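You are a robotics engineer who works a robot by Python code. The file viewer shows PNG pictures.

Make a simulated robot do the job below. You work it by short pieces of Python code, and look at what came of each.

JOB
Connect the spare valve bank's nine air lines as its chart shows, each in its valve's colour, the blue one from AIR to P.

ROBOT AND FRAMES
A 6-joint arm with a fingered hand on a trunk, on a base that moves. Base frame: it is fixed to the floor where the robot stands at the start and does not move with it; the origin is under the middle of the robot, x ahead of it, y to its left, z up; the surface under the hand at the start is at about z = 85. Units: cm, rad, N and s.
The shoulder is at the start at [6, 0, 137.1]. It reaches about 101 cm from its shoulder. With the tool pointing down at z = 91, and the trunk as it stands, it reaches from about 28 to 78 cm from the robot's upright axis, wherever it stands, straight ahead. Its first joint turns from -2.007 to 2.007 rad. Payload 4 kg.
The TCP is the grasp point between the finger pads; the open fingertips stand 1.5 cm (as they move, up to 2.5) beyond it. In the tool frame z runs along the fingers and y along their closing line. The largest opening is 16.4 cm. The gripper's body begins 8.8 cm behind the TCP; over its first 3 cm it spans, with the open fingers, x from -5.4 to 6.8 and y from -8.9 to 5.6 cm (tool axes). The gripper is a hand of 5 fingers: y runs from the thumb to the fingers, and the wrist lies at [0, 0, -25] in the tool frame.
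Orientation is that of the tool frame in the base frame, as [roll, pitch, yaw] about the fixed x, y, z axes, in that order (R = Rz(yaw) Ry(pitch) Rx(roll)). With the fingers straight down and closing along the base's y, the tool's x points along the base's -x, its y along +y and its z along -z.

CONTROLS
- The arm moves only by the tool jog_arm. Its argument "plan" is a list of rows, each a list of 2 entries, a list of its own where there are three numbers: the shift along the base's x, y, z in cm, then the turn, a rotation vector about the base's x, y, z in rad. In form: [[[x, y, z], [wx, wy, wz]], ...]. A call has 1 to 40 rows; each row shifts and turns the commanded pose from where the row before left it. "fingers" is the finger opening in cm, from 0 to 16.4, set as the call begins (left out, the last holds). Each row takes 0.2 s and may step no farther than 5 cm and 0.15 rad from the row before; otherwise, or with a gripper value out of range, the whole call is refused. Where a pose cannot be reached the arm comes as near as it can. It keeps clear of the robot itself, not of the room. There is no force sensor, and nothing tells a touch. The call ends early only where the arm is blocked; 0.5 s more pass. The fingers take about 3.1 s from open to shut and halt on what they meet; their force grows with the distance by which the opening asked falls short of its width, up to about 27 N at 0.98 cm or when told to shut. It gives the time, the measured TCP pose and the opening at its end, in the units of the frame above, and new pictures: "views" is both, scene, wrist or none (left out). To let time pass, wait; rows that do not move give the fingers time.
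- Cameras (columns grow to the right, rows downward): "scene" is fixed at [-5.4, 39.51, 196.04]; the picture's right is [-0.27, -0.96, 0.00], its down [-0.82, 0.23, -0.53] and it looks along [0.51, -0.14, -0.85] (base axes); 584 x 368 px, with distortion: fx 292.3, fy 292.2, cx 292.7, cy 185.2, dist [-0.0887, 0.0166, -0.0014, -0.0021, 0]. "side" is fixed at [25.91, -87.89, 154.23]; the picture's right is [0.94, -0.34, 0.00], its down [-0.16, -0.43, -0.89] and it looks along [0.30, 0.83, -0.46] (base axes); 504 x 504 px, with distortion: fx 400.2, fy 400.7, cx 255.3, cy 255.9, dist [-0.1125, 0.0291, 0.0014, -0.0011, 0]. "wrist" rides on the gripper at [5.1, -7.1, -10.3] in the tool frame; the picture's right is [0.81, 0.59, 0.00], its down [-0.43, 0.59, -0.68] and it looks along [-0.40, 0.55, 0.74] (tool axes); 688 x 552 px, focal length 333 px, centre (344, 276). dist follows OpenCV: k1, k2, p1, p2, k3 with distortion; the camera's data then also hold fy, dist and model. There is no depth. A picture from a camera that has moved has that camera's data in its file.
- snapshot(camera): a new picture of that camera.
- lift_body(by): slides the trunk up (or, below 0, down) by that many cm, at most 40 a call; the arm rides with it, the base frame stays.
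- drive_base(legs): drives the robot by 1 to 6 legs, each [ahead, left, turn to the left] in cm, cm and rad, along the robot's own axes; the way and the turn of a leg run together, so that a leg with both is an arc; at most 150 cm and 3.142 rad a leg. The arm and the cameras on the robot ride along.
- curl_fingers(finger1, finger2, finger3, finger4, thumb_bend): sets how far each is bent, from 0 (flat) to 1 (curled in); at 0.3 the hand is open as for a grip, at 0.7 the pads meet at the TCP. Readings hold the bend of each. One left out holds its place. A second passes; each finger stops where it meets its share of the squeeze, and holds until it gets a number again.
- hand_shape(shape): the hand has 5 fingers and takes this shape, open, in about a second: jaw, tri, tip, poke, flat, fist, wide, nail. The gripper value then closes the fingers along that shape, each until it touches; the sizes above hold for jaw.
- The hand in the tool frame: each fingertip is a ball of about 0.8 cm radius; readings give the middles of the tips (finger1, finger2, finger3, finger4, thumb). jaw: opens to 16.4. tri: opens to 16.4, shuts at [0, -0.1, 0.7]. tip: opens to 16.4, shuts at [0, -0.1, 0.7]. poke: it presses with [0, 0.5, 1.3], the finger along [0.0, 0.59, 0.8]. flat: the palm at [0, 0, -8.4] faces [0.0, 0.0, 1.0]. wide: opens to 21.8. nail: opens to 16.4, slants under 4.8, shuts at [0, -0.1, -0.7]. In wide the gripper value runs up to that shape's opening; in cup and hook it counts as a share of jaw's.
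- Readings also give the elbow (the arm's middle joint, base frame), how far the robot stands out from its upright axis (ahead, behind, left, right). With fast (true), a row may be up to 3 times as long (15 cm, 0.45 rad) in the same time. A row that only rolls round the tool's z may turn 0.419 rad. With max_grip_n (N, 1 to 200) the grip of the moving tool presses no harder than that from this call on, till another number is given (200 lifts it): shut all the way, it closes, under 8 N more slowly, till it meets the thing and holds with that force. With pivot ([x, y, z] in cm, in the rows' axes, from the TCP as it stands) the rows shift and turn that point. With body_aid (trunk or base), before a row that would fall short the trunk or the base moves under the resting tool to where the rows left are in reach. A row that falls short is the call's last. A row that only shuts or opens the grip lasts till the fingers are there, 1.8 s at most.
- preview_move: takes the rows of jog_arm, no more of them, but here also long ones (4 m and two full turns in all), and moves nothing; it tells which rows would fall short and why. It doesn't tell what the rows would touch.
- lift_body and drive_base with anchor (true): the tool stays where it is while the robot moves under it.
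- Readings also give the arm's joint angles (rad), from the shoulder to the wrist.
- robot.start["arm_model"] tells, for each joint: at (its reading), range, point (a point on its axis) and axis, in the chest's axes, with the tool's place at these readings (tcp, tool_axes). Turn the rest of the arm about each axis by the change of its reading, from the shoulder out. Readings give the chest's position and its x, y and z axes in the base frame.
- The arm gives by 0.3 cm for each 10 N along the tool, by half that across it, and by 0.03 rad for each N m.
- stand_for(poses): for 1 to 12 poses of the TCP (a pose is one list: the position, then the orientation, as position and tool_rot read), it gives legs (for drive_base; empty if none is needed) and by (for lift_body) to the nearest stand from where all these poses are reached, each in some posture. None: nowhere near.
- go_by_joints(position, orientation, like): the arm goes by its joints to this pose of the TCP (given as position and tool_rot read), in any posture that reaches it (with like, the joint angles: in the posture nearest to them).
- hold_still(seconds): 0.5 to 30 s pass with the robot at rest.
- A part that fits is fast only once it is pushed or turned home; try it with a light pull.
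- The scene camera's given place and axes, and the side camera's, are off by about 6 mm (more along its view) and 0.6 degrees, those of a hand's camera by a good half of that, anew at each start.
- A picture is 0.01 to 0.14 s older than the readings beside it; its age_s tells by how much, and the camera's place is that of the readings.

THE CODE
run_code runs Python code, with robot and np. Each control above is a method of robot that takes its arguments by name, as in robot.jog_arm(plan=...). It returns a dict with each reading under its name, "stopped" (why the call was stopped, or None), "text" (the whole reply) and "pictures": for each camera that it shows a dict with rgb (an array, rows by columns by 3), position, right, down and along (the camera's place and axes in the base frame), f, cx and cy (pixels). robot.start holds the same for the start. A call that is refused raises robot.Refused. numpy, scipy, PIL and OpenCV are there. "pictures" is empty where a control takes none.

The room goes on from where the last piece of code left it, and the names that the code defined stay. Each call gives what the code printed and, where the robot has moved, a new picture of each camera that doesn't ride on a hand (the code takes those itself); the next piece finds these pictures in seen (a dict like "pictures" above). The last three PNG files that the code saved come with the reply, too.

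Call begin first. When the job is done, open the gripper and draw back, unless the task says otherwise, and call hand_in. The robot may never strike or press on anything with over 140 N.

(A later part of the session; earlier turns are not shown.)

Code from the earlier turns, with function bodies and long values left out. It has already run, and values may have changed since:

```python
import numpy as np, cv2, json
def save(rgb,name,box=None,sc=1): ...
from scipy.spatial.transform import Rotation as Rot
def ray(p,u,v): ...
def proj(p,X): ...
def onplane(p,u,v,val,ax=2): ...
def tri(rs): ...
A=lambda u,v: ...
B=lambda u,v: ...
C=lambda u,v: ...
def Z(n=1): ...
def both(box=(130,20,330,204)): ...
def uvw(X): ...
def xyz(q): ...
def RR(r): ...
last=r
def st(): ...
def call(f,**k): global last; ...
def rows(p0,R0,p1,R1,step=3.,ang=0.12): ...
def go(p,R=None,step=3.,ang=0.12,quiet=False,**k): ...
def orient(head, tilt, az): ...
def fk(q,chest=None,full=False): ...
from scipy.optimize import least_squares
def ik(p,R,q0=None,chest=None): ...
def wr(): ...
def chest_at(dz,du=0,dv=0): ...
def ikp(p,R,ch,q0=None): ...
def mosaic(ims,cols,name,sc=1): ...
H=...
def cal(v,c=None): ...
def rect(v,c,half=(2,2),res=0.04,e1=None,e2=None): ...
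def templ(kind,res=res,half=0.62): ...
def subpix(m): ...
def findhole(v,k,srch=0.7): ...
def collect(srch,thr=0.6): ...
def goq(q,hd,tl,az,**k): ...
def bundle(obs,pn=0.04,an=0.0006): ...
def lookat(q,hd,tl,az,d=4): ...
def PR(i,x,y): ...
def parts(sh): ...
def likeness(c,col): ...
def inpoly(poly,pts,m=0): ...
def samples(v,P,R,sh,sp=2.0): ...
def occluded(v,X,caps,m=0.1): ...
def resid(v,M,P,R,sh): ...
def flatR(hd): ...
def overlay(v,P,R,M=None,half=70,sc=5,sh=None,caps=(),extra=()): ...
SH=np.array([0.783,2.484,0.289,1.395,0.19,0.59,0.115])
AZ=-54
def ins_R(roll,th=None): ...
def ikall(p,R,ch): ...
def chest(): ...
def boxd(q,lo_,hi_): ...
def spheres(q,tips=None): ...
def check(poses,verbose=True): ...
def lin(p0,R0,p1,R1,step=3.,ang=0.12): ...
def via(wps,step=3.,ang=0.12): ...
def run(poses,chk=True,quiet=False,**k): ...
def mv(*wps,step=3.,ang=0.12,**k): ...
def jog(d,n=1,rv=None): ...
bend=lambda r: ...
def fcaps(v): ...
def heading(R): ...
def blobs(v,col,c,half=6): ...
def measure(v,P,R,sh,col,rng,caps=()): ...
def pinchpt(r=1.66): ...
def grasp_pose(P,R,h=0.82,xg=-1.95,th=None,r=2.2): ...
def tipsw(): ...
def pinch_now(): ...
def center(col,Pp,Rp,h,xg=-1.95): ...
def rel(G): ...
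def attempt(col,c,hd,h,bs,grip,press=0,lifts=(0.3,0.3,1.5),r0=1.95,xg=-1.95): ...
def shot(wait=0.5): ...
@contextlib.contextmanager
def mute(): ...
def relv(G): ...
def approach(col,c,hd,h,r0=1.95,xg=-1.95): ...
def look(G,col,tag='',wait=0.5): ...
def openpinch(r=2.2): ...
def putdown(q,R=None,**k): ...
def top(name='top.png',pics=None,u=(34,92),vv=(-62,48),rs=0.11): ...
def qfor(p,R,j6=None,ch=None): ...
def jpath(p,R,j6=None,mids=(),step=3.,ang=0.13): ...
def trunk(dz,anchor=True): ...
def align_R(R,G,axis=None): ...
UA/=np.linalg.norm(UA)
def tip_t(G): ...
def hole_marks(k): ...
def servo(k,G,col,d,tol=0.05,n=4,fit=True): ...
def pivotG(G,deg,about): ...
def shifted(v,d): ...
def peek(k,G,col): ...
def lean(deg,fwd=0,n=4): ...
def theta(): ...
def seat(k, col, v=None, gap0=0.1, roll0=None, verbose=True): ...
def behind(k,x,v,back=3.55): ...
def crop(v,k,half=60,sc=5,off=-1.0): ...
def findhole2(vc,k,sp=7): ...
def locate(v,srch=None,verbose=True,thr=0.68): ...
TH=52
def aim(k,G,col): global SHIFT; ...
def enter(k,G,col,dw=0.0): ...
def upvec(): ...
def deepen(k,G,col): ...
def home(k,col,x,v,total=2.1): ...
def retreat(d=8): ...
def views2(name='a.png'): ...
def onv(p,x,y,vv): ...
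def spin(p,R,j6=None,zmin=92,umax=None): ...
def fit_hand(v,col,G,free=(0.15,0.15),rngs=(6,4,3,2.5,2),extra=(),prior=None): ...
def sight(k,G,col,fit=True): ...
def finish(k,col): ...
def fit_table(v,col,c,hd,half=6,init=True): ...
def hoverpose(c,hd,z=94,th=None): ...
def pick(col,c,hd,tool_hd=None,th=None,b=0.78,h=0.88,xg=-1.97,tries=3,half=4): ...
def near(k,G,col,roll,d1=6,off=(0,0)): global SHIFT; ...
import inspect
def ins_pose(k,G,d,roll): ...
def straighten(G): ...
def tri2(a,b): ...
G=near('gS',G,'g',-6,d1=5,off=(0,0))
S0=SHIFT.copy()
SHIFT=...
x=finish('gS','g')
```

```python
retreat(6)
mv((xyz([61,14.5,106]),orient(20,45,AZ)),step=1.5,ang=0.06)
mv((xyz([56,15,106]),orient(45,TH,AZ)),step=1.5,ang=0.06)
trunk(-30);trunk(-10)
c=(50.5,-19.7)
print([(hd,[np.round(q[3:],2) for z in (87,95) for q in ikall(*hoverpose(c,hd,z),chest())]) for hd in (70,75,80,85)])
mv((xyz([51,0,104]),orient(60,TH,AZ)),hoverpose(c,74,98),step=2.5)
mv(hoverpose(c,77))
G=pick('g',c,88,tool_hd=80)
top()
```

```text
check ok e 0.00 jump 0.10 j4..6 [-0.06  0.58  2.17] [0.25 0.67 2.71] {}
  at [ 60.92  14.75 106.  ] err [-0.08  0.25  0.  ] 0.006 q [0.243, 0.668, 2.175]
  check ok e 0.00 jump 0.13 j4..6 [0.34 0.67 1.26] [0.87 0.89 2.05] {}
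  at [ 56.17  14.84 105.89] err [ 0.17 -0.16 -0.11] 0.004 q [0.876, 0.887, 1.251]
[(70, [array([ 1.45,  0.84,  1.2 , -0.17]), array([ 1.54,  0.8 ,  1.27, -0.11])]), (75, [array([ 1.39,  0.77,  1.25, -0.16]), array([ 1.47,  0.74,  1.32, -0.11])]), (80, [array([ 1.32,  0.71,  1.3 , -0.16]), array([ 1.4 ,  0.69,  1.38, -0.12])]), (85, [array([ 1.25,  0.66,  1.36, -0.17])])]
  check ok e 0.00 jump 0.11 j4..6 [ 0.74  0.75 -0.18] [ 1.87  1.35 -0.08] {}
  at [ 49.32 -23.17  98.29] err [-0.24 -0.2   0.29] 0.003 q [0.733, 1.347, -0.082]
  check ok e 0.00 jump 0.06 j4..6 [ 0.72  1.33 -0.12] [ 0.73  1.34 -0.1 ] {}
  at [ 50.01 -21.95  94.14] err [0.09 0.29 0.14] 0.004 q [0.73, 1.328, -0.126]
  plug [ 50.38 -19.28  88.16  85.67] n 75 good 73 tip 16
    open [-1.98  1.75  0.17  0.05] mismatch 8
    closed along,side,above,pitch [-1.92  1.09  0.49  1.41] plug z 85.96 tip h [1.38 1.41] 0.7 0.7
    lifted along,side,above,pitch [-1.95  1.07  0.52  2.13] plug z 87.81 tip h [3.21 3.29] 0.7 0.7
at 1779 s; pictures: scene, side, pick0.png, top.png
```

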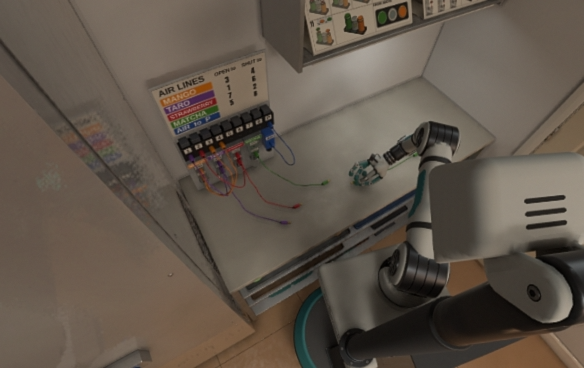

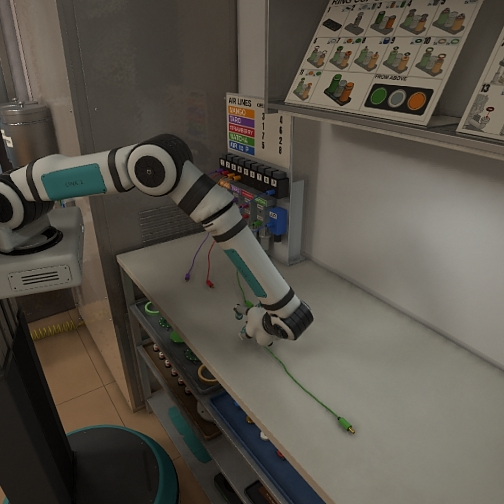

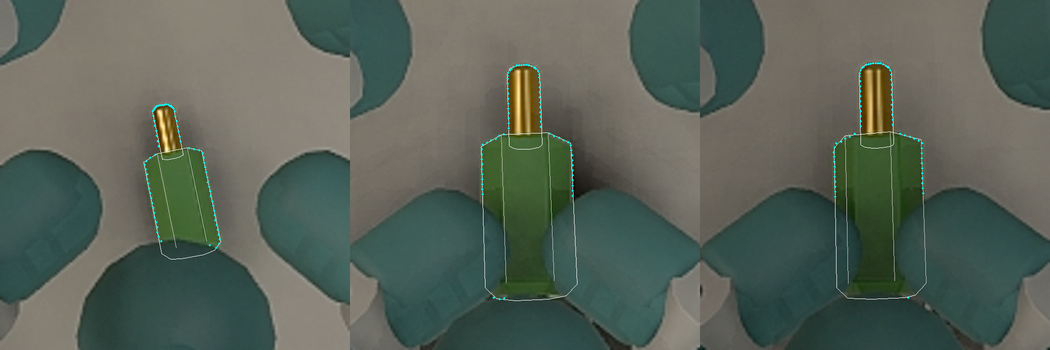

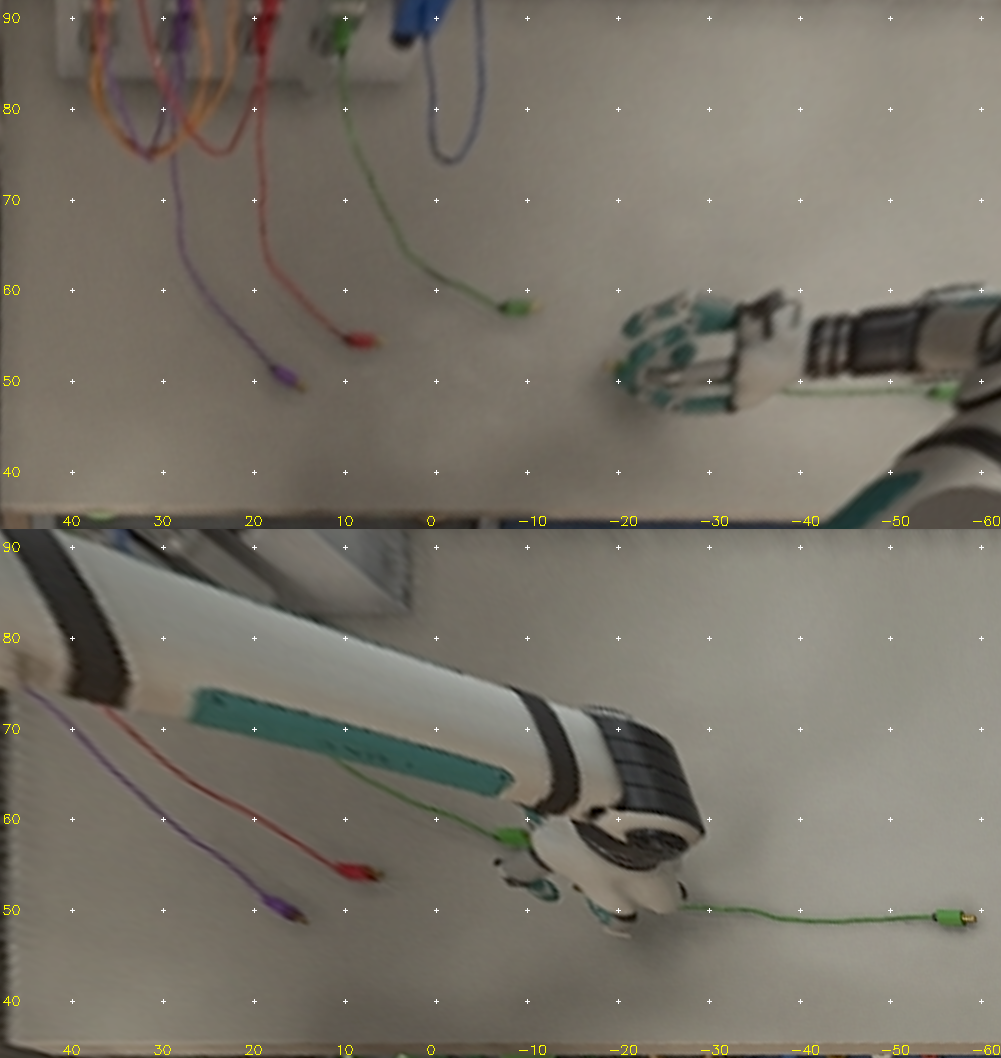

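```python
mv((xyz([52,-8,92]),orient(80,TH,AZ)),(xyz([54.5,6,95]),orient(78,TH,AZ)),(xyz([57.5,17,99]),orient(70,TH,AZ)),(xyz([57,25,102]),orient(72,TH,AZ)),(xyz([55,31,103]),orient(76,TH,AZ)),step=1.3)
G,im,v=look(G,'g','dragged')
mv((xyz([55.5,23,104]),orient(62,TH,AZ)),(xyz([57,16,104]),orient(45,TH,AZ)),step=1.5)
trunk(-30);trunk(-46)
mv((xyz([61,14.5,104.5]),orient(20,45,AZ)),step=1.5,ang=0.06)
G,im,v=look(G,'g','ready')
p,R=ins_pose('gO',G,8,-6);mv((p+xyz([0,0,0]),R),step=1.2,ang=0.06)
G,e,im1,v=sight('gO',G,'g')
G=near('gO',G,'g',-6,d1=5,off=(0,0))
print(theta(),last['joint angles'])
views2('b.png')
```

```text
check ok e 0.00 jump 0.04 j4..6 [ 0.72  0.79 -0.2 ] [ 1.62  1.3  -0.04] {}
  at [ 55.19  31.01 102.91] err [ 0.19  0.01 -0.09] 0.003 q [1.609, 0.798, -0.038]
    dragged along,side,above,pitch [-1.98  1.    0.75  9.04] plug z 102.09 tip h [17.41 17.57] 0.7 0.7
  check ok e 0.00 jump 0.06 j4..6 [ 1.64  0.71 -0.24] [ 2.06  0.79 -0.06] {}
  at [ 56.83  15.88 104.08] err [-0.17 -0.12  0.08] 0.009 q [2.059, 0.703, -0.253]
  check ok e 0.00 jump 0.14 j4..6 [0.27 0.61 1.3 ] [0.86 0.77 2.14] {}
  at [ 60.93  14.35 104.46] err [-0.07 -0.15 -0.04] 0.002 q [0.274, 0.614, 2.133]
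    ready along,side,above,pitch [-1.86  1.    0.96 19.99] plug z 103.53 tip h [18.98 19.14] 0.7 0.7
  check ok e 0.00 jump 0.10 j4..6 [-0.04  0.62  2.23] [0.22 0.76 2.74] {}
  at [ 67.3   13.58 104.5 ] err [-0.05 -0.18 -0.04] 0.004 q [-0.037, 0.761, 2.744]
    no holes seen
    tip-hole [-8.2   0.18 -0.18] yaw 0.1 pitch 0.5 grip [-1.93  1.    0.73 14.57] tip_t [ 1.23 -1.52  2.94] | free [ 1.02 18.59] [ 1.22 -1.5   2.99]
  check ok e 0.00 jump 0.03 j4..6 [-0.07  0.67  2.75] [-0.05  0.73  2.77] {}
  at [ 70.34  13.65 104.49] err [ 0.05 -0.13  0.1 ] 0.004 q [-0.065, 0.668, 2.772]
    holes gO:0.96 res 0.01 shift [-0.08  0.11  0.03]
    tip-hole [-5.08  0.04  0.18] yaw -0.6 pitch 5.1 grip [-1.92  1.    0.7  14.93] tip_t [ 1.25 -1.54  2.89] | free [ 0.72 15.15] [ 1.25 -1.54  2.9 ]
  check ok e 0.00 jump 0.04 j4..6 [-0.06  0.67  2.76] [-0.06  0.68  2.76] {}
  at [ 72.36  13.6  104.32] err [-0.02 -0.08  0.  ] 0.004 q [-0.056, 0.675, 2.759]
    holes gO:0.97 res 0.03 shift [-0.06  0.13  0.04]
    tip-hole [-3.01  0.06 -0.01] yaw -0.6 pitch 4.8 grip [-1.93  1.    0.7  14.62] tip_t [ 1.24 -1.54  2.91] | free [ 0.85 15.85] [ 1.22 -1.51  2.98]
    holes gO:0.95 res 0.02 shift [-0.08  0.07  0.02]
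    tip-hole [-3.   0.1 -0. ] yaw -0.7 pitch 4.4 grip [-1.93  1.    0.69 14.59] tip_t [ 1.24 -1.54  2.9 ] | free [ 0.54 13.71] [ 1.27 -1.58  2.81]
41.9054125203894 [-0.442, 0.175, 0.0, 1.546, -0.068, 0.686, 2.766]
at 1809 s; pictures: scene, side, a.png, b.png
```

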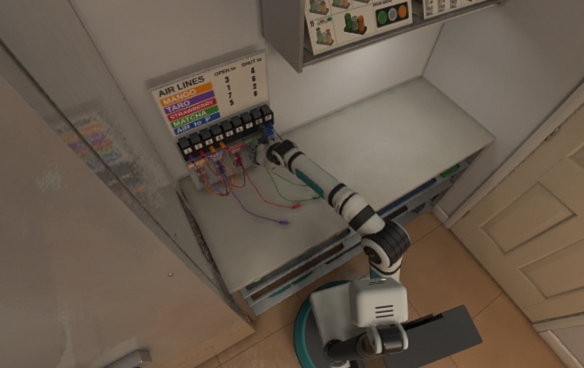

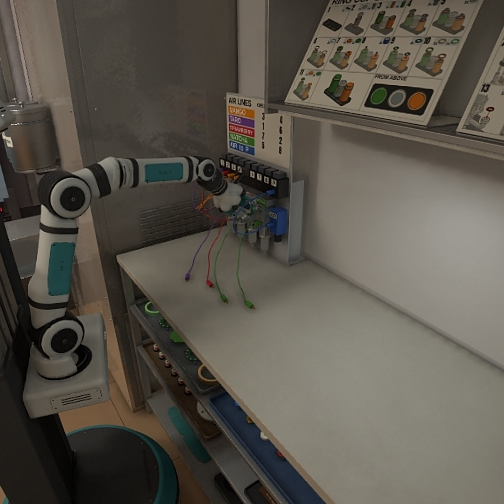

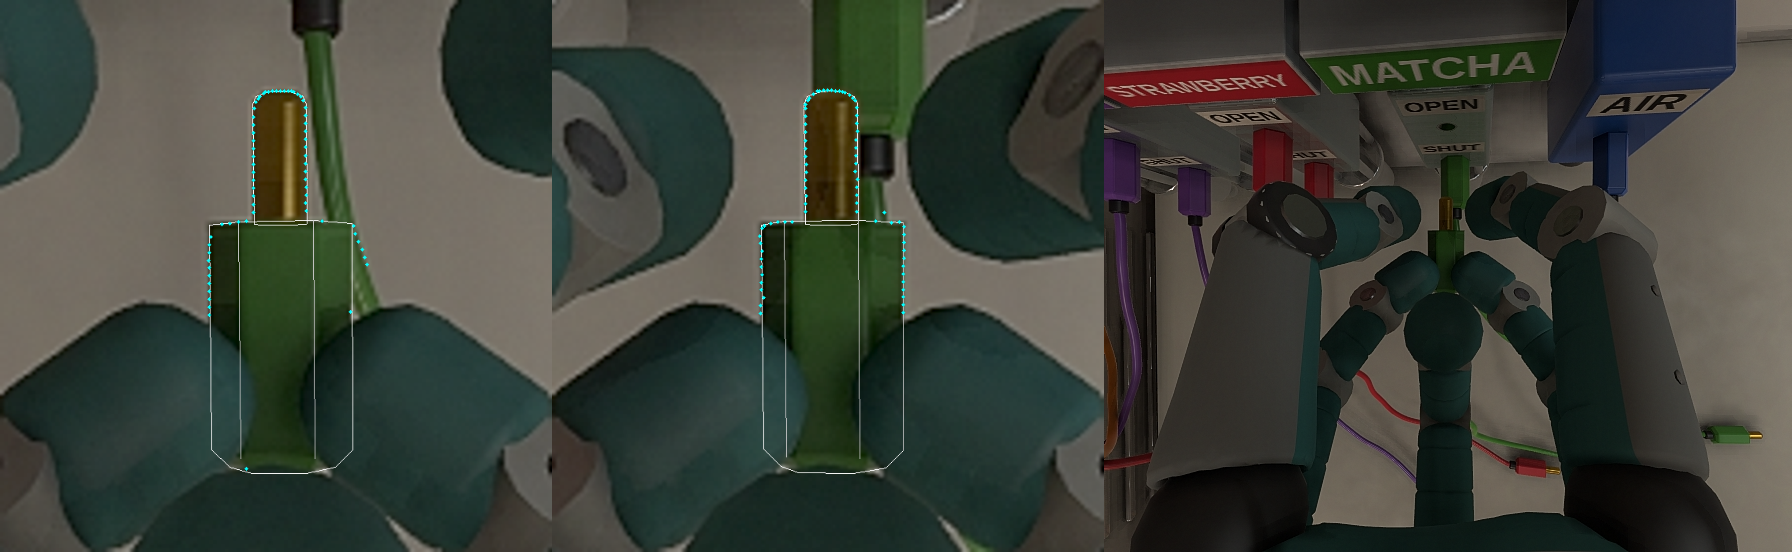

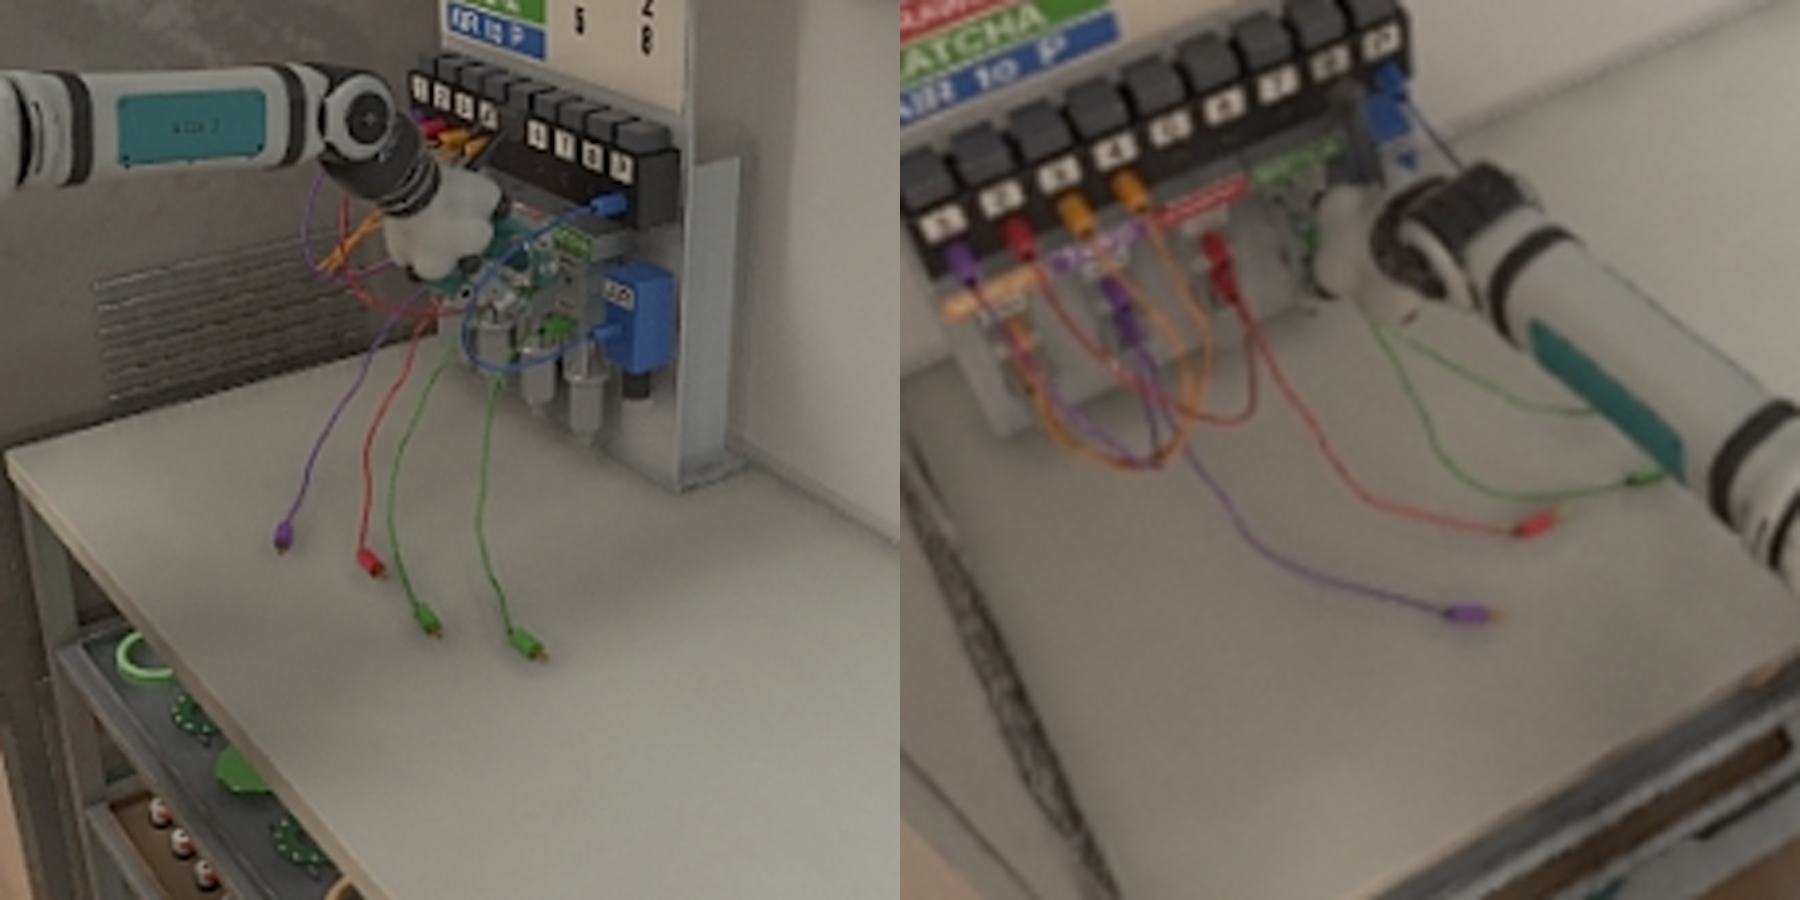

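```python
S0=SHIFT.copy()
e=enter('gO',G,'g')
if np.linalg.norm(SHIFT-S0)>0.15: SHIFT=S0
```

```text
tip-hole [-3.    0.09 -0.01] holes 1 shift [-0.08  0.07  0.02]
    tip-hole [-1.34 -0.03 -0.16] holes 1 shift [-0.09  0.09  0.02]
    tip-hole [-0.58  0.02  0.13] holes 1 shift [-0.15  0.14  0.01]
    tip-hole [-0.49 -0.    0.09] holes 1 shift [-0.08  0.07  0.02]
    tip-hole [ 0.39  0.   -0.1 ] holes 2 shift [-0.08  0.04 -0.02]
    tips [0.6, 0.86, 0.43] [-1.01, -0.3, 0.48] theta 41.9
at 1816 s; pictures: scene, side, a.png
```

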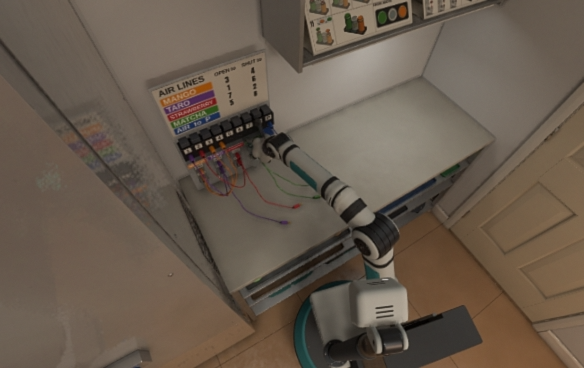

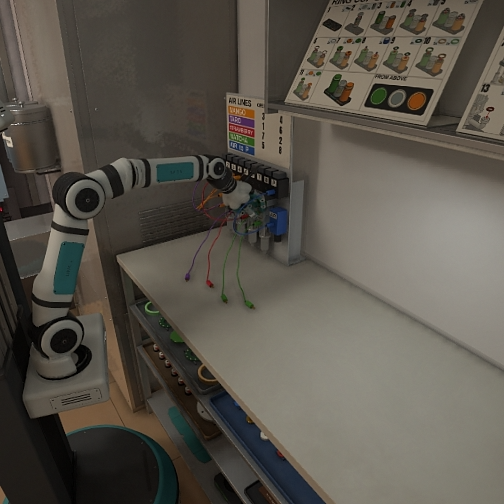

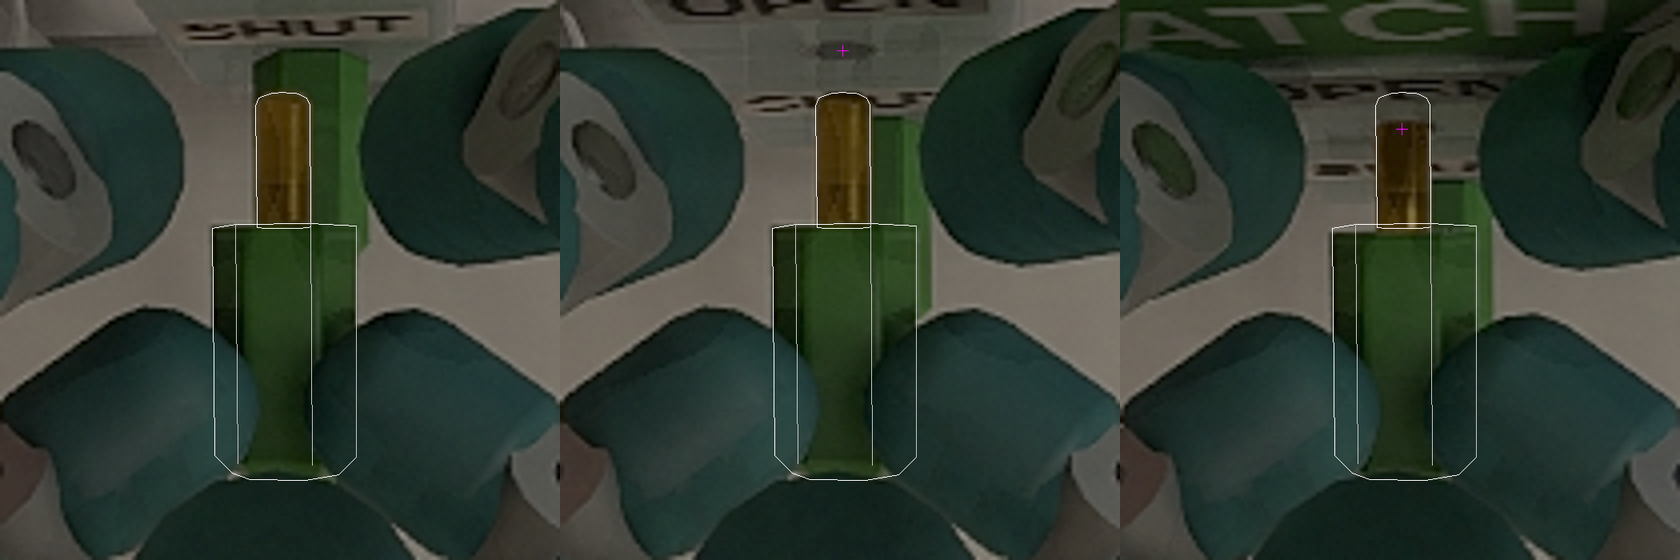

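```python
straighten(G)
x=finish('gO','g');print(x)
```

```text
straighten [-0.   -0.03  0.21]
    pinch [-2.47 -0.05  0.25] theta 47.6
    no holes seen
    seat gap 1.43 off [-0.02  0.02] roll,pitch,yaw [-1.83 23.81  4.78] n 62
NOT PUSHED HOME
[ 1.43 -0.02  0.02 -0.03  0.42  0.08]
at 1826 s; pictures: scene, side, c.png
```

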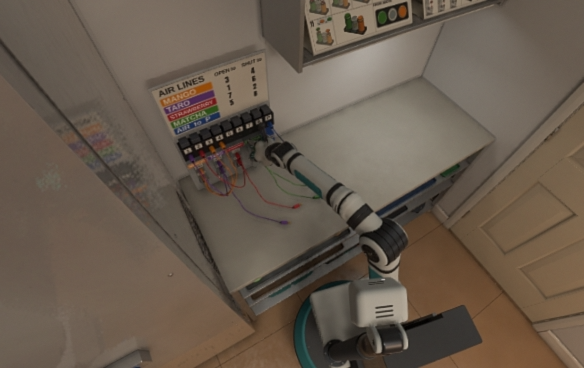

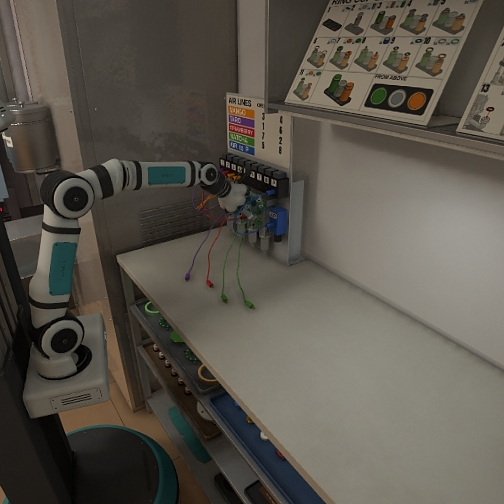

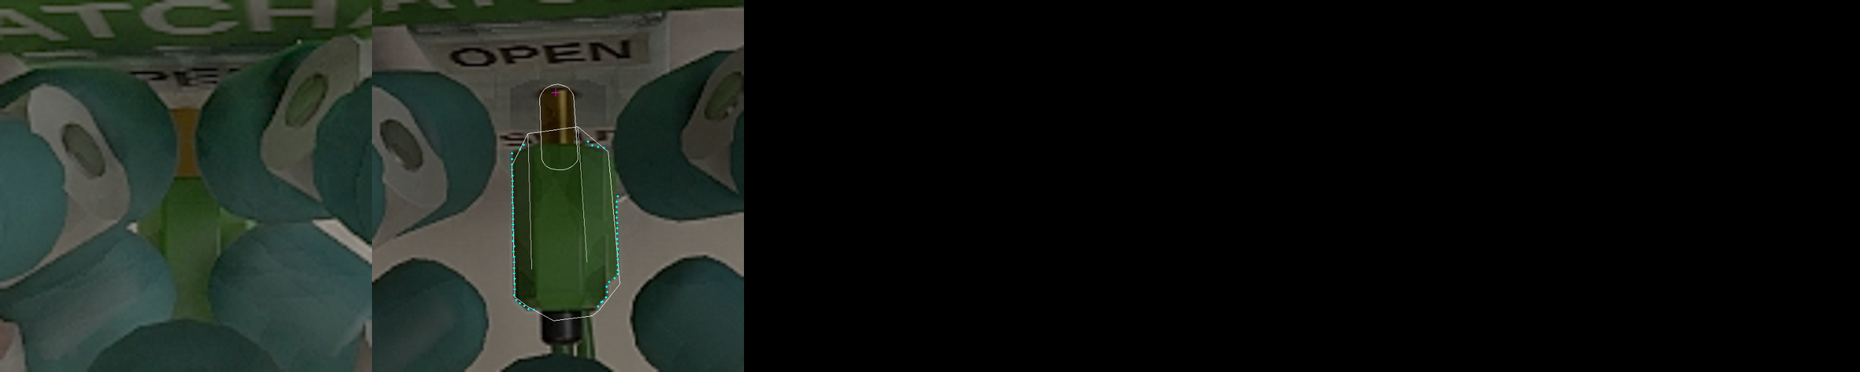

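```python
v=locate(shot())
vc=cal(v)
ims=[]
for gap in (0.9,1.0,1.1):
    R=Rot.from_rotvec(UA*0.1).as_matrix()@flatR(0)
    ims.append(overlay(vc,xyz(H['gO'])-R[:,0]*gap,R,extra=hole_marks('gO')))
mosaic(ims,3,'a.png',0.9)
print(uvw(pinch_now())-H['gO'],theta(),last['bend'])
save(v['rgb'],'b.png')
```

```text
no holes seen
[-3.81 -0.11  0.21] 48.01077348299333 [0.6, 0.64, 1.0, 0.64, 0.6]
at 1826 s; pictures: scene, side, a.png, b.png
```

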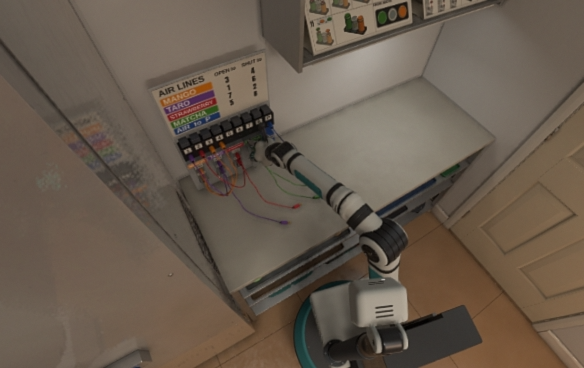

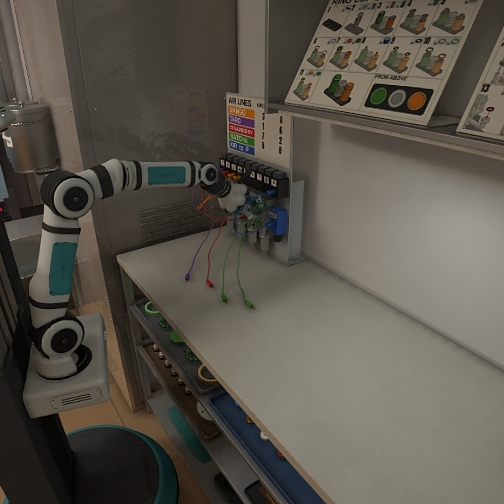

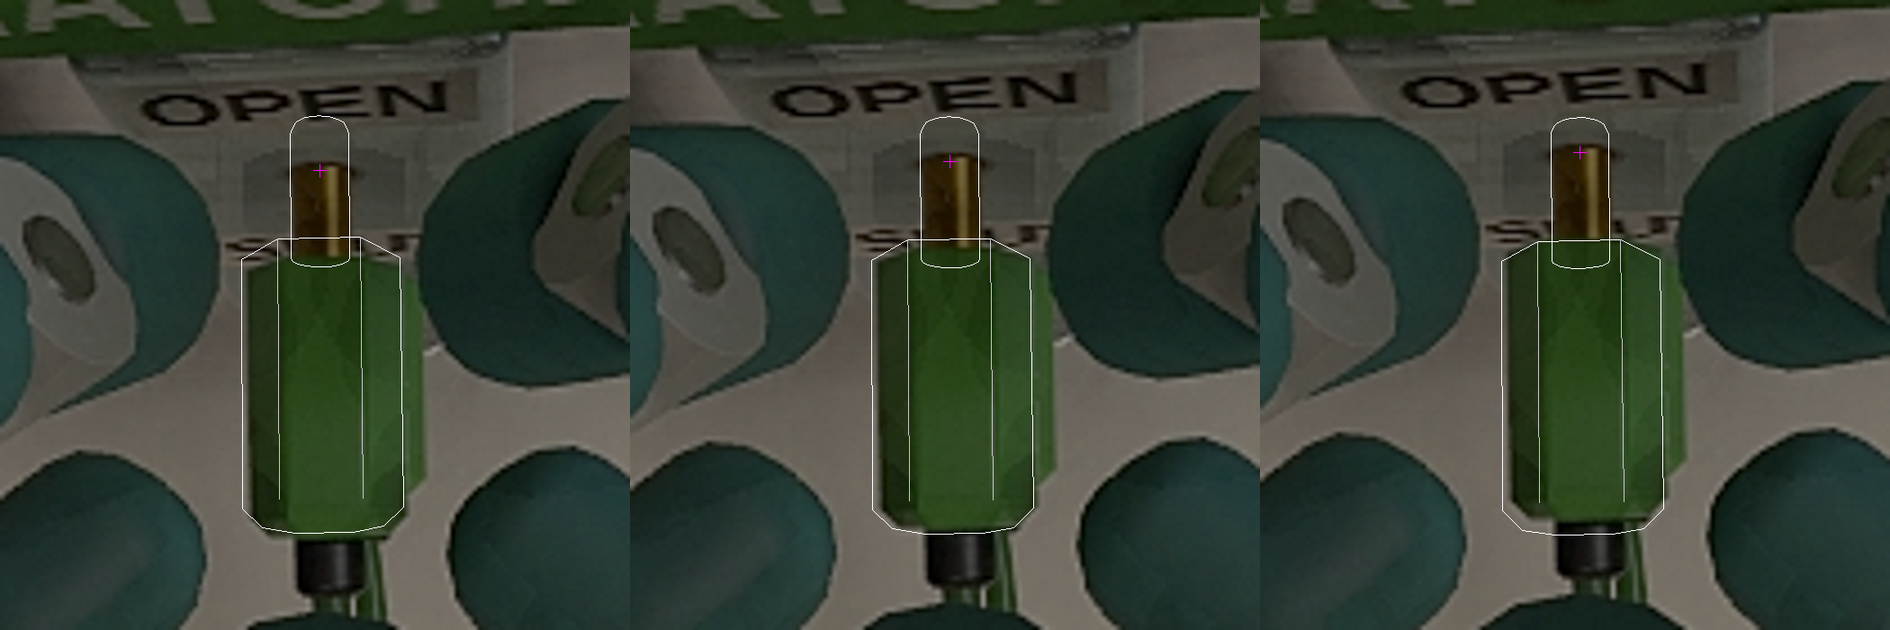

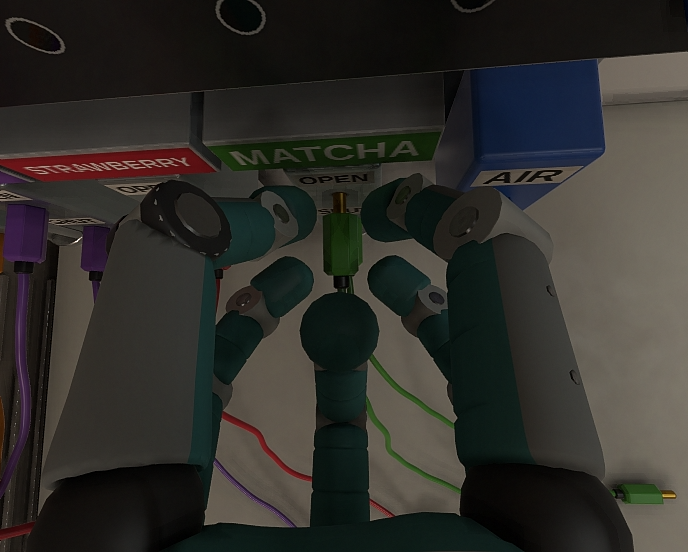

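```python
def seat2(k,col,v,x0,verbose=True):
    vc=cal(v);caps=fcaps(v)
    def pose(x):
        R=Rot.from_rotvec(xyz([0,x[4],x[5]])).as_matrix()@Rot.from_rotvec(UA*x[3]).as_matrix()@flatR(0)
        return xyz(H[k]+[0,x[1],x[2]])-R[:,0]*x[0],R
    x=np.array(x0,float)
    for rng in (3,2.5,2,2):
        M=[m for m in measure(vc,*pose(x),SH,col,rng,caps) if not(m[0]==0 and m[4][0]>0.75)]
        M=[m for m in M if m[0]==0 or abs(m[4][0])>0.9]
        o=least_squares(lambda x:np.r_[resid(vc,M,*pose(x),SH)/0.3,x[1:3]/0.05,x[4:]/0.2,(x[3]-x0[3])/0.2],x,loss='soft_l1');x=o.x
    if verbose: print('gap %.2f'%x[0],x[1:3],np.degrees(x[3:]),len(M),'cost %.1f'%o.cost,'rear',uvw(pose(x)[0]-pose(x)[1][:,0]*2.65)-H[k])
    return x,overlay(vc,*pose(x),M,extra=hole_marks(k)),pose(x)
ims=[]
for pt in (0,-0.1,-0.2):
    x,im,ps=seat2('gO','g',v,[1.0,0,0,0.0,pt,0.02]);ims.append(im)
mosaic(ims,3,'a.png',0.9);print(SH)
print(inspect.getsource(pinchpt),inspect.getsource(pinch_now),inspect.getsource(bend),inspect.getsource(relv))
```

```text
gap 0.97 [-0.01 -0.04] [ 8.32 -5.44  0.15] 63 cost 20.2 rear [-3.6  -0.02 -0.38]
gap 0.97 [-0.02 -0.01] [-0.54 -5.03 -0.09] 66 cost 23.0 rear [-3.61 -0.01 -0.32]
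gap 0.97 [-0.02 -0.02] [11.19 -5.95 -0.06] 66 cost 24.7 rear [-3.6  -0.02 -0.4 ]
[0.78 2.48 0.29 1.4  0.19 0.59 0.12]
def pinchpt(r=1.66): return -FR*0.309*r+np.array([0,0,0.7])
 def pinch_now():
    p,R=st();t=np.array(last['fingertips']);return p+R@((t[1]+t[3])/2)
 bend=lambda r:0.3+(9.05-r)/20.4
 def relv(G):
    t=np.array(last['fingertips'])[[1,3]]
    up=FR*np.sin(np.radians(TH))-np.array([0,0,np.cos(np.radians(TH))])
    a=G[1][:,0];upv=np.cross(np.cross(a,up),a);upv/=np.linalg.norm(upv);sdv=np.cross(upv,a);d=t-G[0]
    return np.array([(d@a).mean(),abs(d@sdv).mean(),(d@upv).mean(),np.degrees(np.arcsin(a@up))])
at 1826 s; pictures: a.png
```

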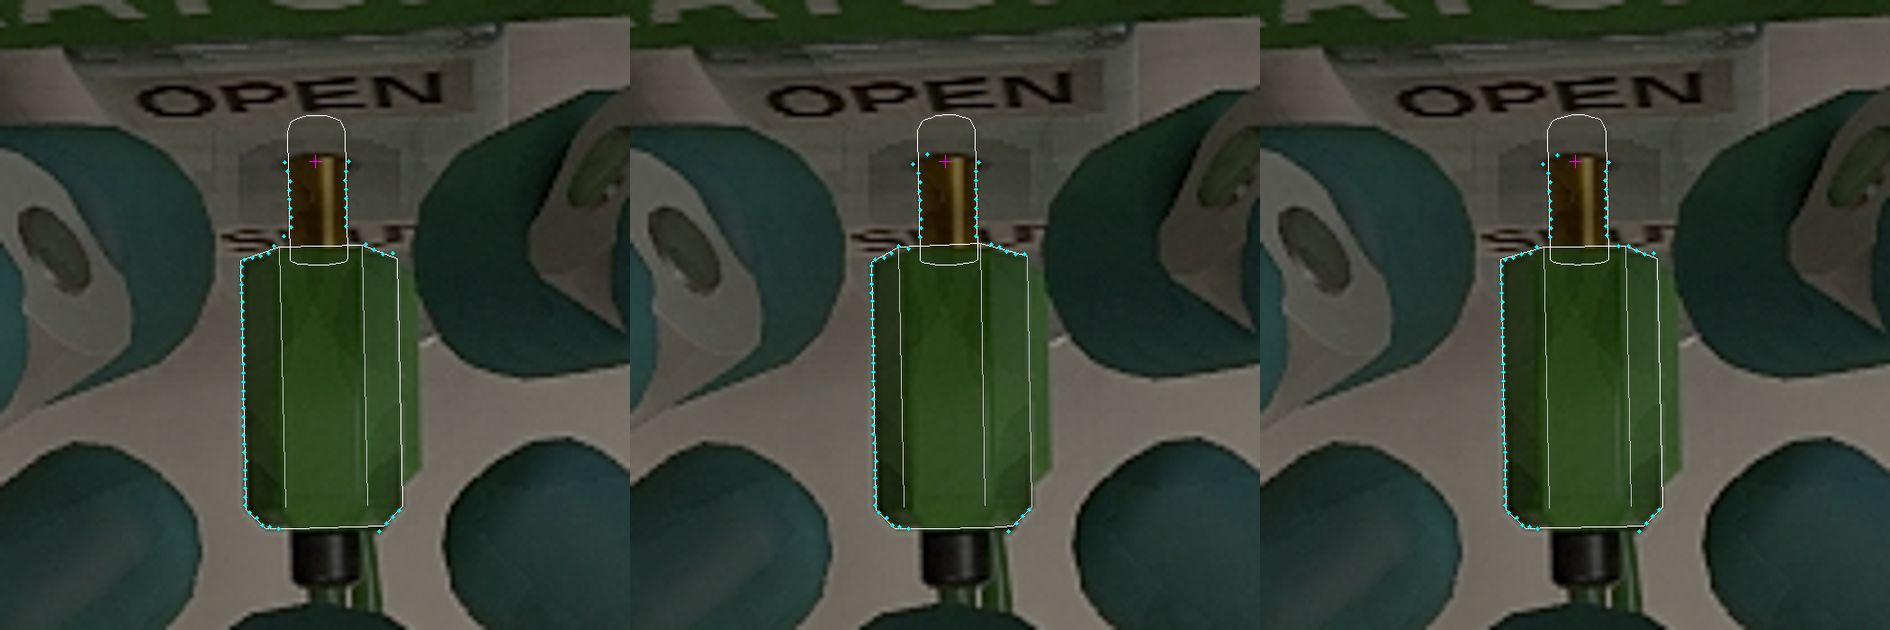

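```python
k='gO';x=np.array([0.97,-0.01,-0.27,0.1,0,0])
tgt=xyz(H[k]+[-x[0]-3.45,x[1],x[2]])-0.18*upvec();d=uvw(tgt-(v['P']+v['R']@pinchpt(1.1)));print('to behind',d)
jog(d,4)
ims=[crop(shot(),k)]
call('curl_fingers',finger2=0.78,finger4=0.78);call('hold_still',seconds=0.5)
print('clamp',uvw(pinch_now())-H[k]);ims.append(crop(shot(),k))
p00=st()[0]
jog([0.35,0,0.25],3);print(uvw(pinch_now())-H[k],uvw(st()[0]-p00));ims.append(crop(shot(),k))
mosaic(ims,3,'a.png',1.0)
```

```text
to behind [-0.81  0.06 -0.89]
clamp [-4.56 -0.19  0.04]
[-4.28 -0.08  0.18] [0.27 0.11 0.14]
at 1831 s; pictures: scene, side, a.png
```

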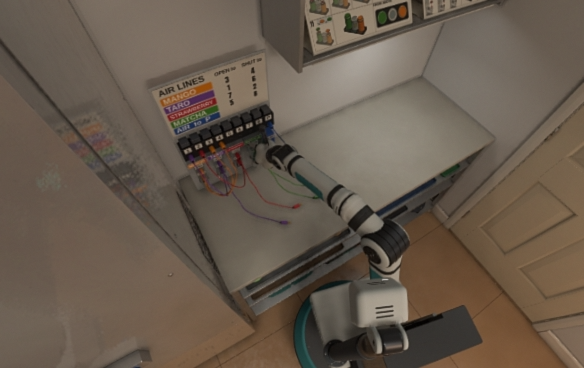

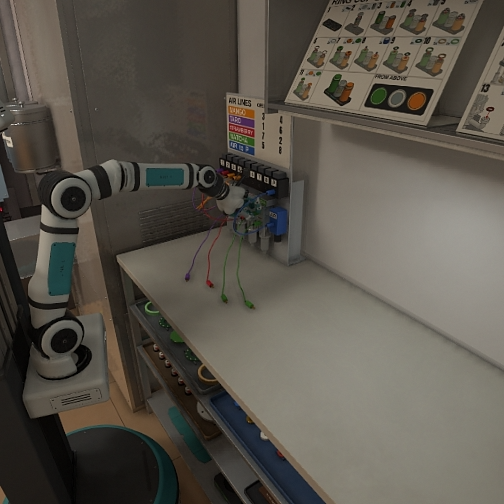

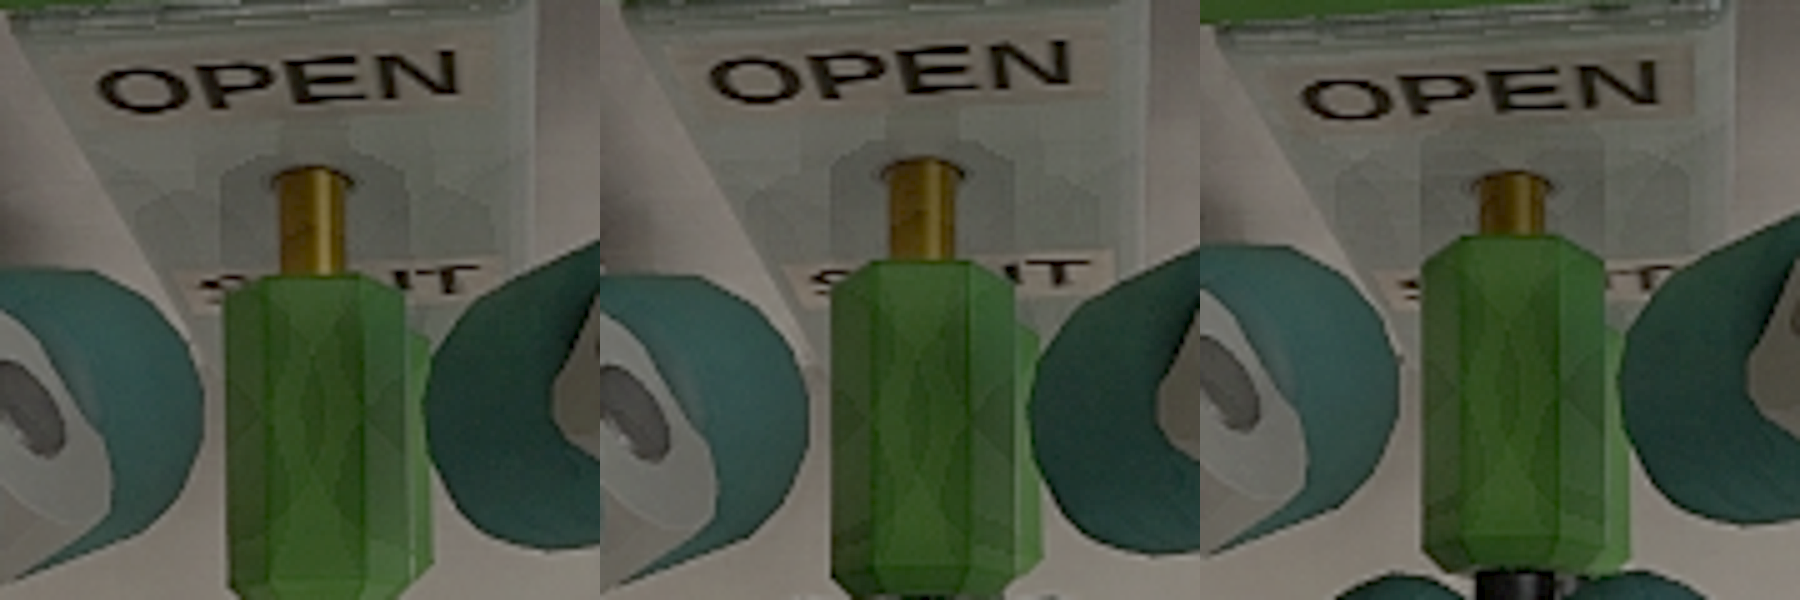

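```python
p00=st()[0];done=0;ims=[]
for i,stp in enumerate((0.9,0.5,0.4,0.3)):
    jog([stp,0,-0.08 if i==0 else 0],3);done+=stp
    pp=uvw(pinch_now())-H[k];print('    cmd %.1f pinch'%done,pp,'tcp',uvw(st()[0]-p00))
    if pp[0]>-2.7 or (done>1.7 and pp[0]>-3.56): break
ims.append(crop(shot(),k))
jog([-(done-(st()[0]-p00)@UA)-0.35,0,0],3)
call('curl_fingers',finger2=bend(2.1),finger4=bend(2.1))
jog(uvw(-1.0*UA+1.5*upvec()),3)
call('curl_fingers',finger1=bend(3.6),thumb_bend=bend(3.6))
v=locate(shot());x,im,ps=seat2('gO','g',v,[0.05,0,0,0.1,0,0]);ims+=[crop(v,k),cv2.resize(im,(600,600))]
mosaic(ims,3,'a.png',1.0)
```

```text
cmd 0.9 pinch [-4.06 -0.01  0.21] tcp [0.49 0.03 0.2 ]
    cmd 1.4 pinch [-3.57 -0.16  0.33] tcp [ 0.94 -0.06  0.29]
    cmd 1.8 pinch [-3.65 -0.11  0.28] tcp [0.92 0.   0.35]
    cmd 2.1 pinch [-3.6  -0.    0.37] tcp [1.06 0.05 0.54]
    holes 6:0.91 res 0.01 shift [-0.11  0.05 -0.05]
gap -0.01 [-0.    0.02] [ 3.79 -2.72 -0.52] 42 cost 15.5 rear [-2.63  0.02 -0.11]
at 1840 s; pictures: scene, side, a.png
```

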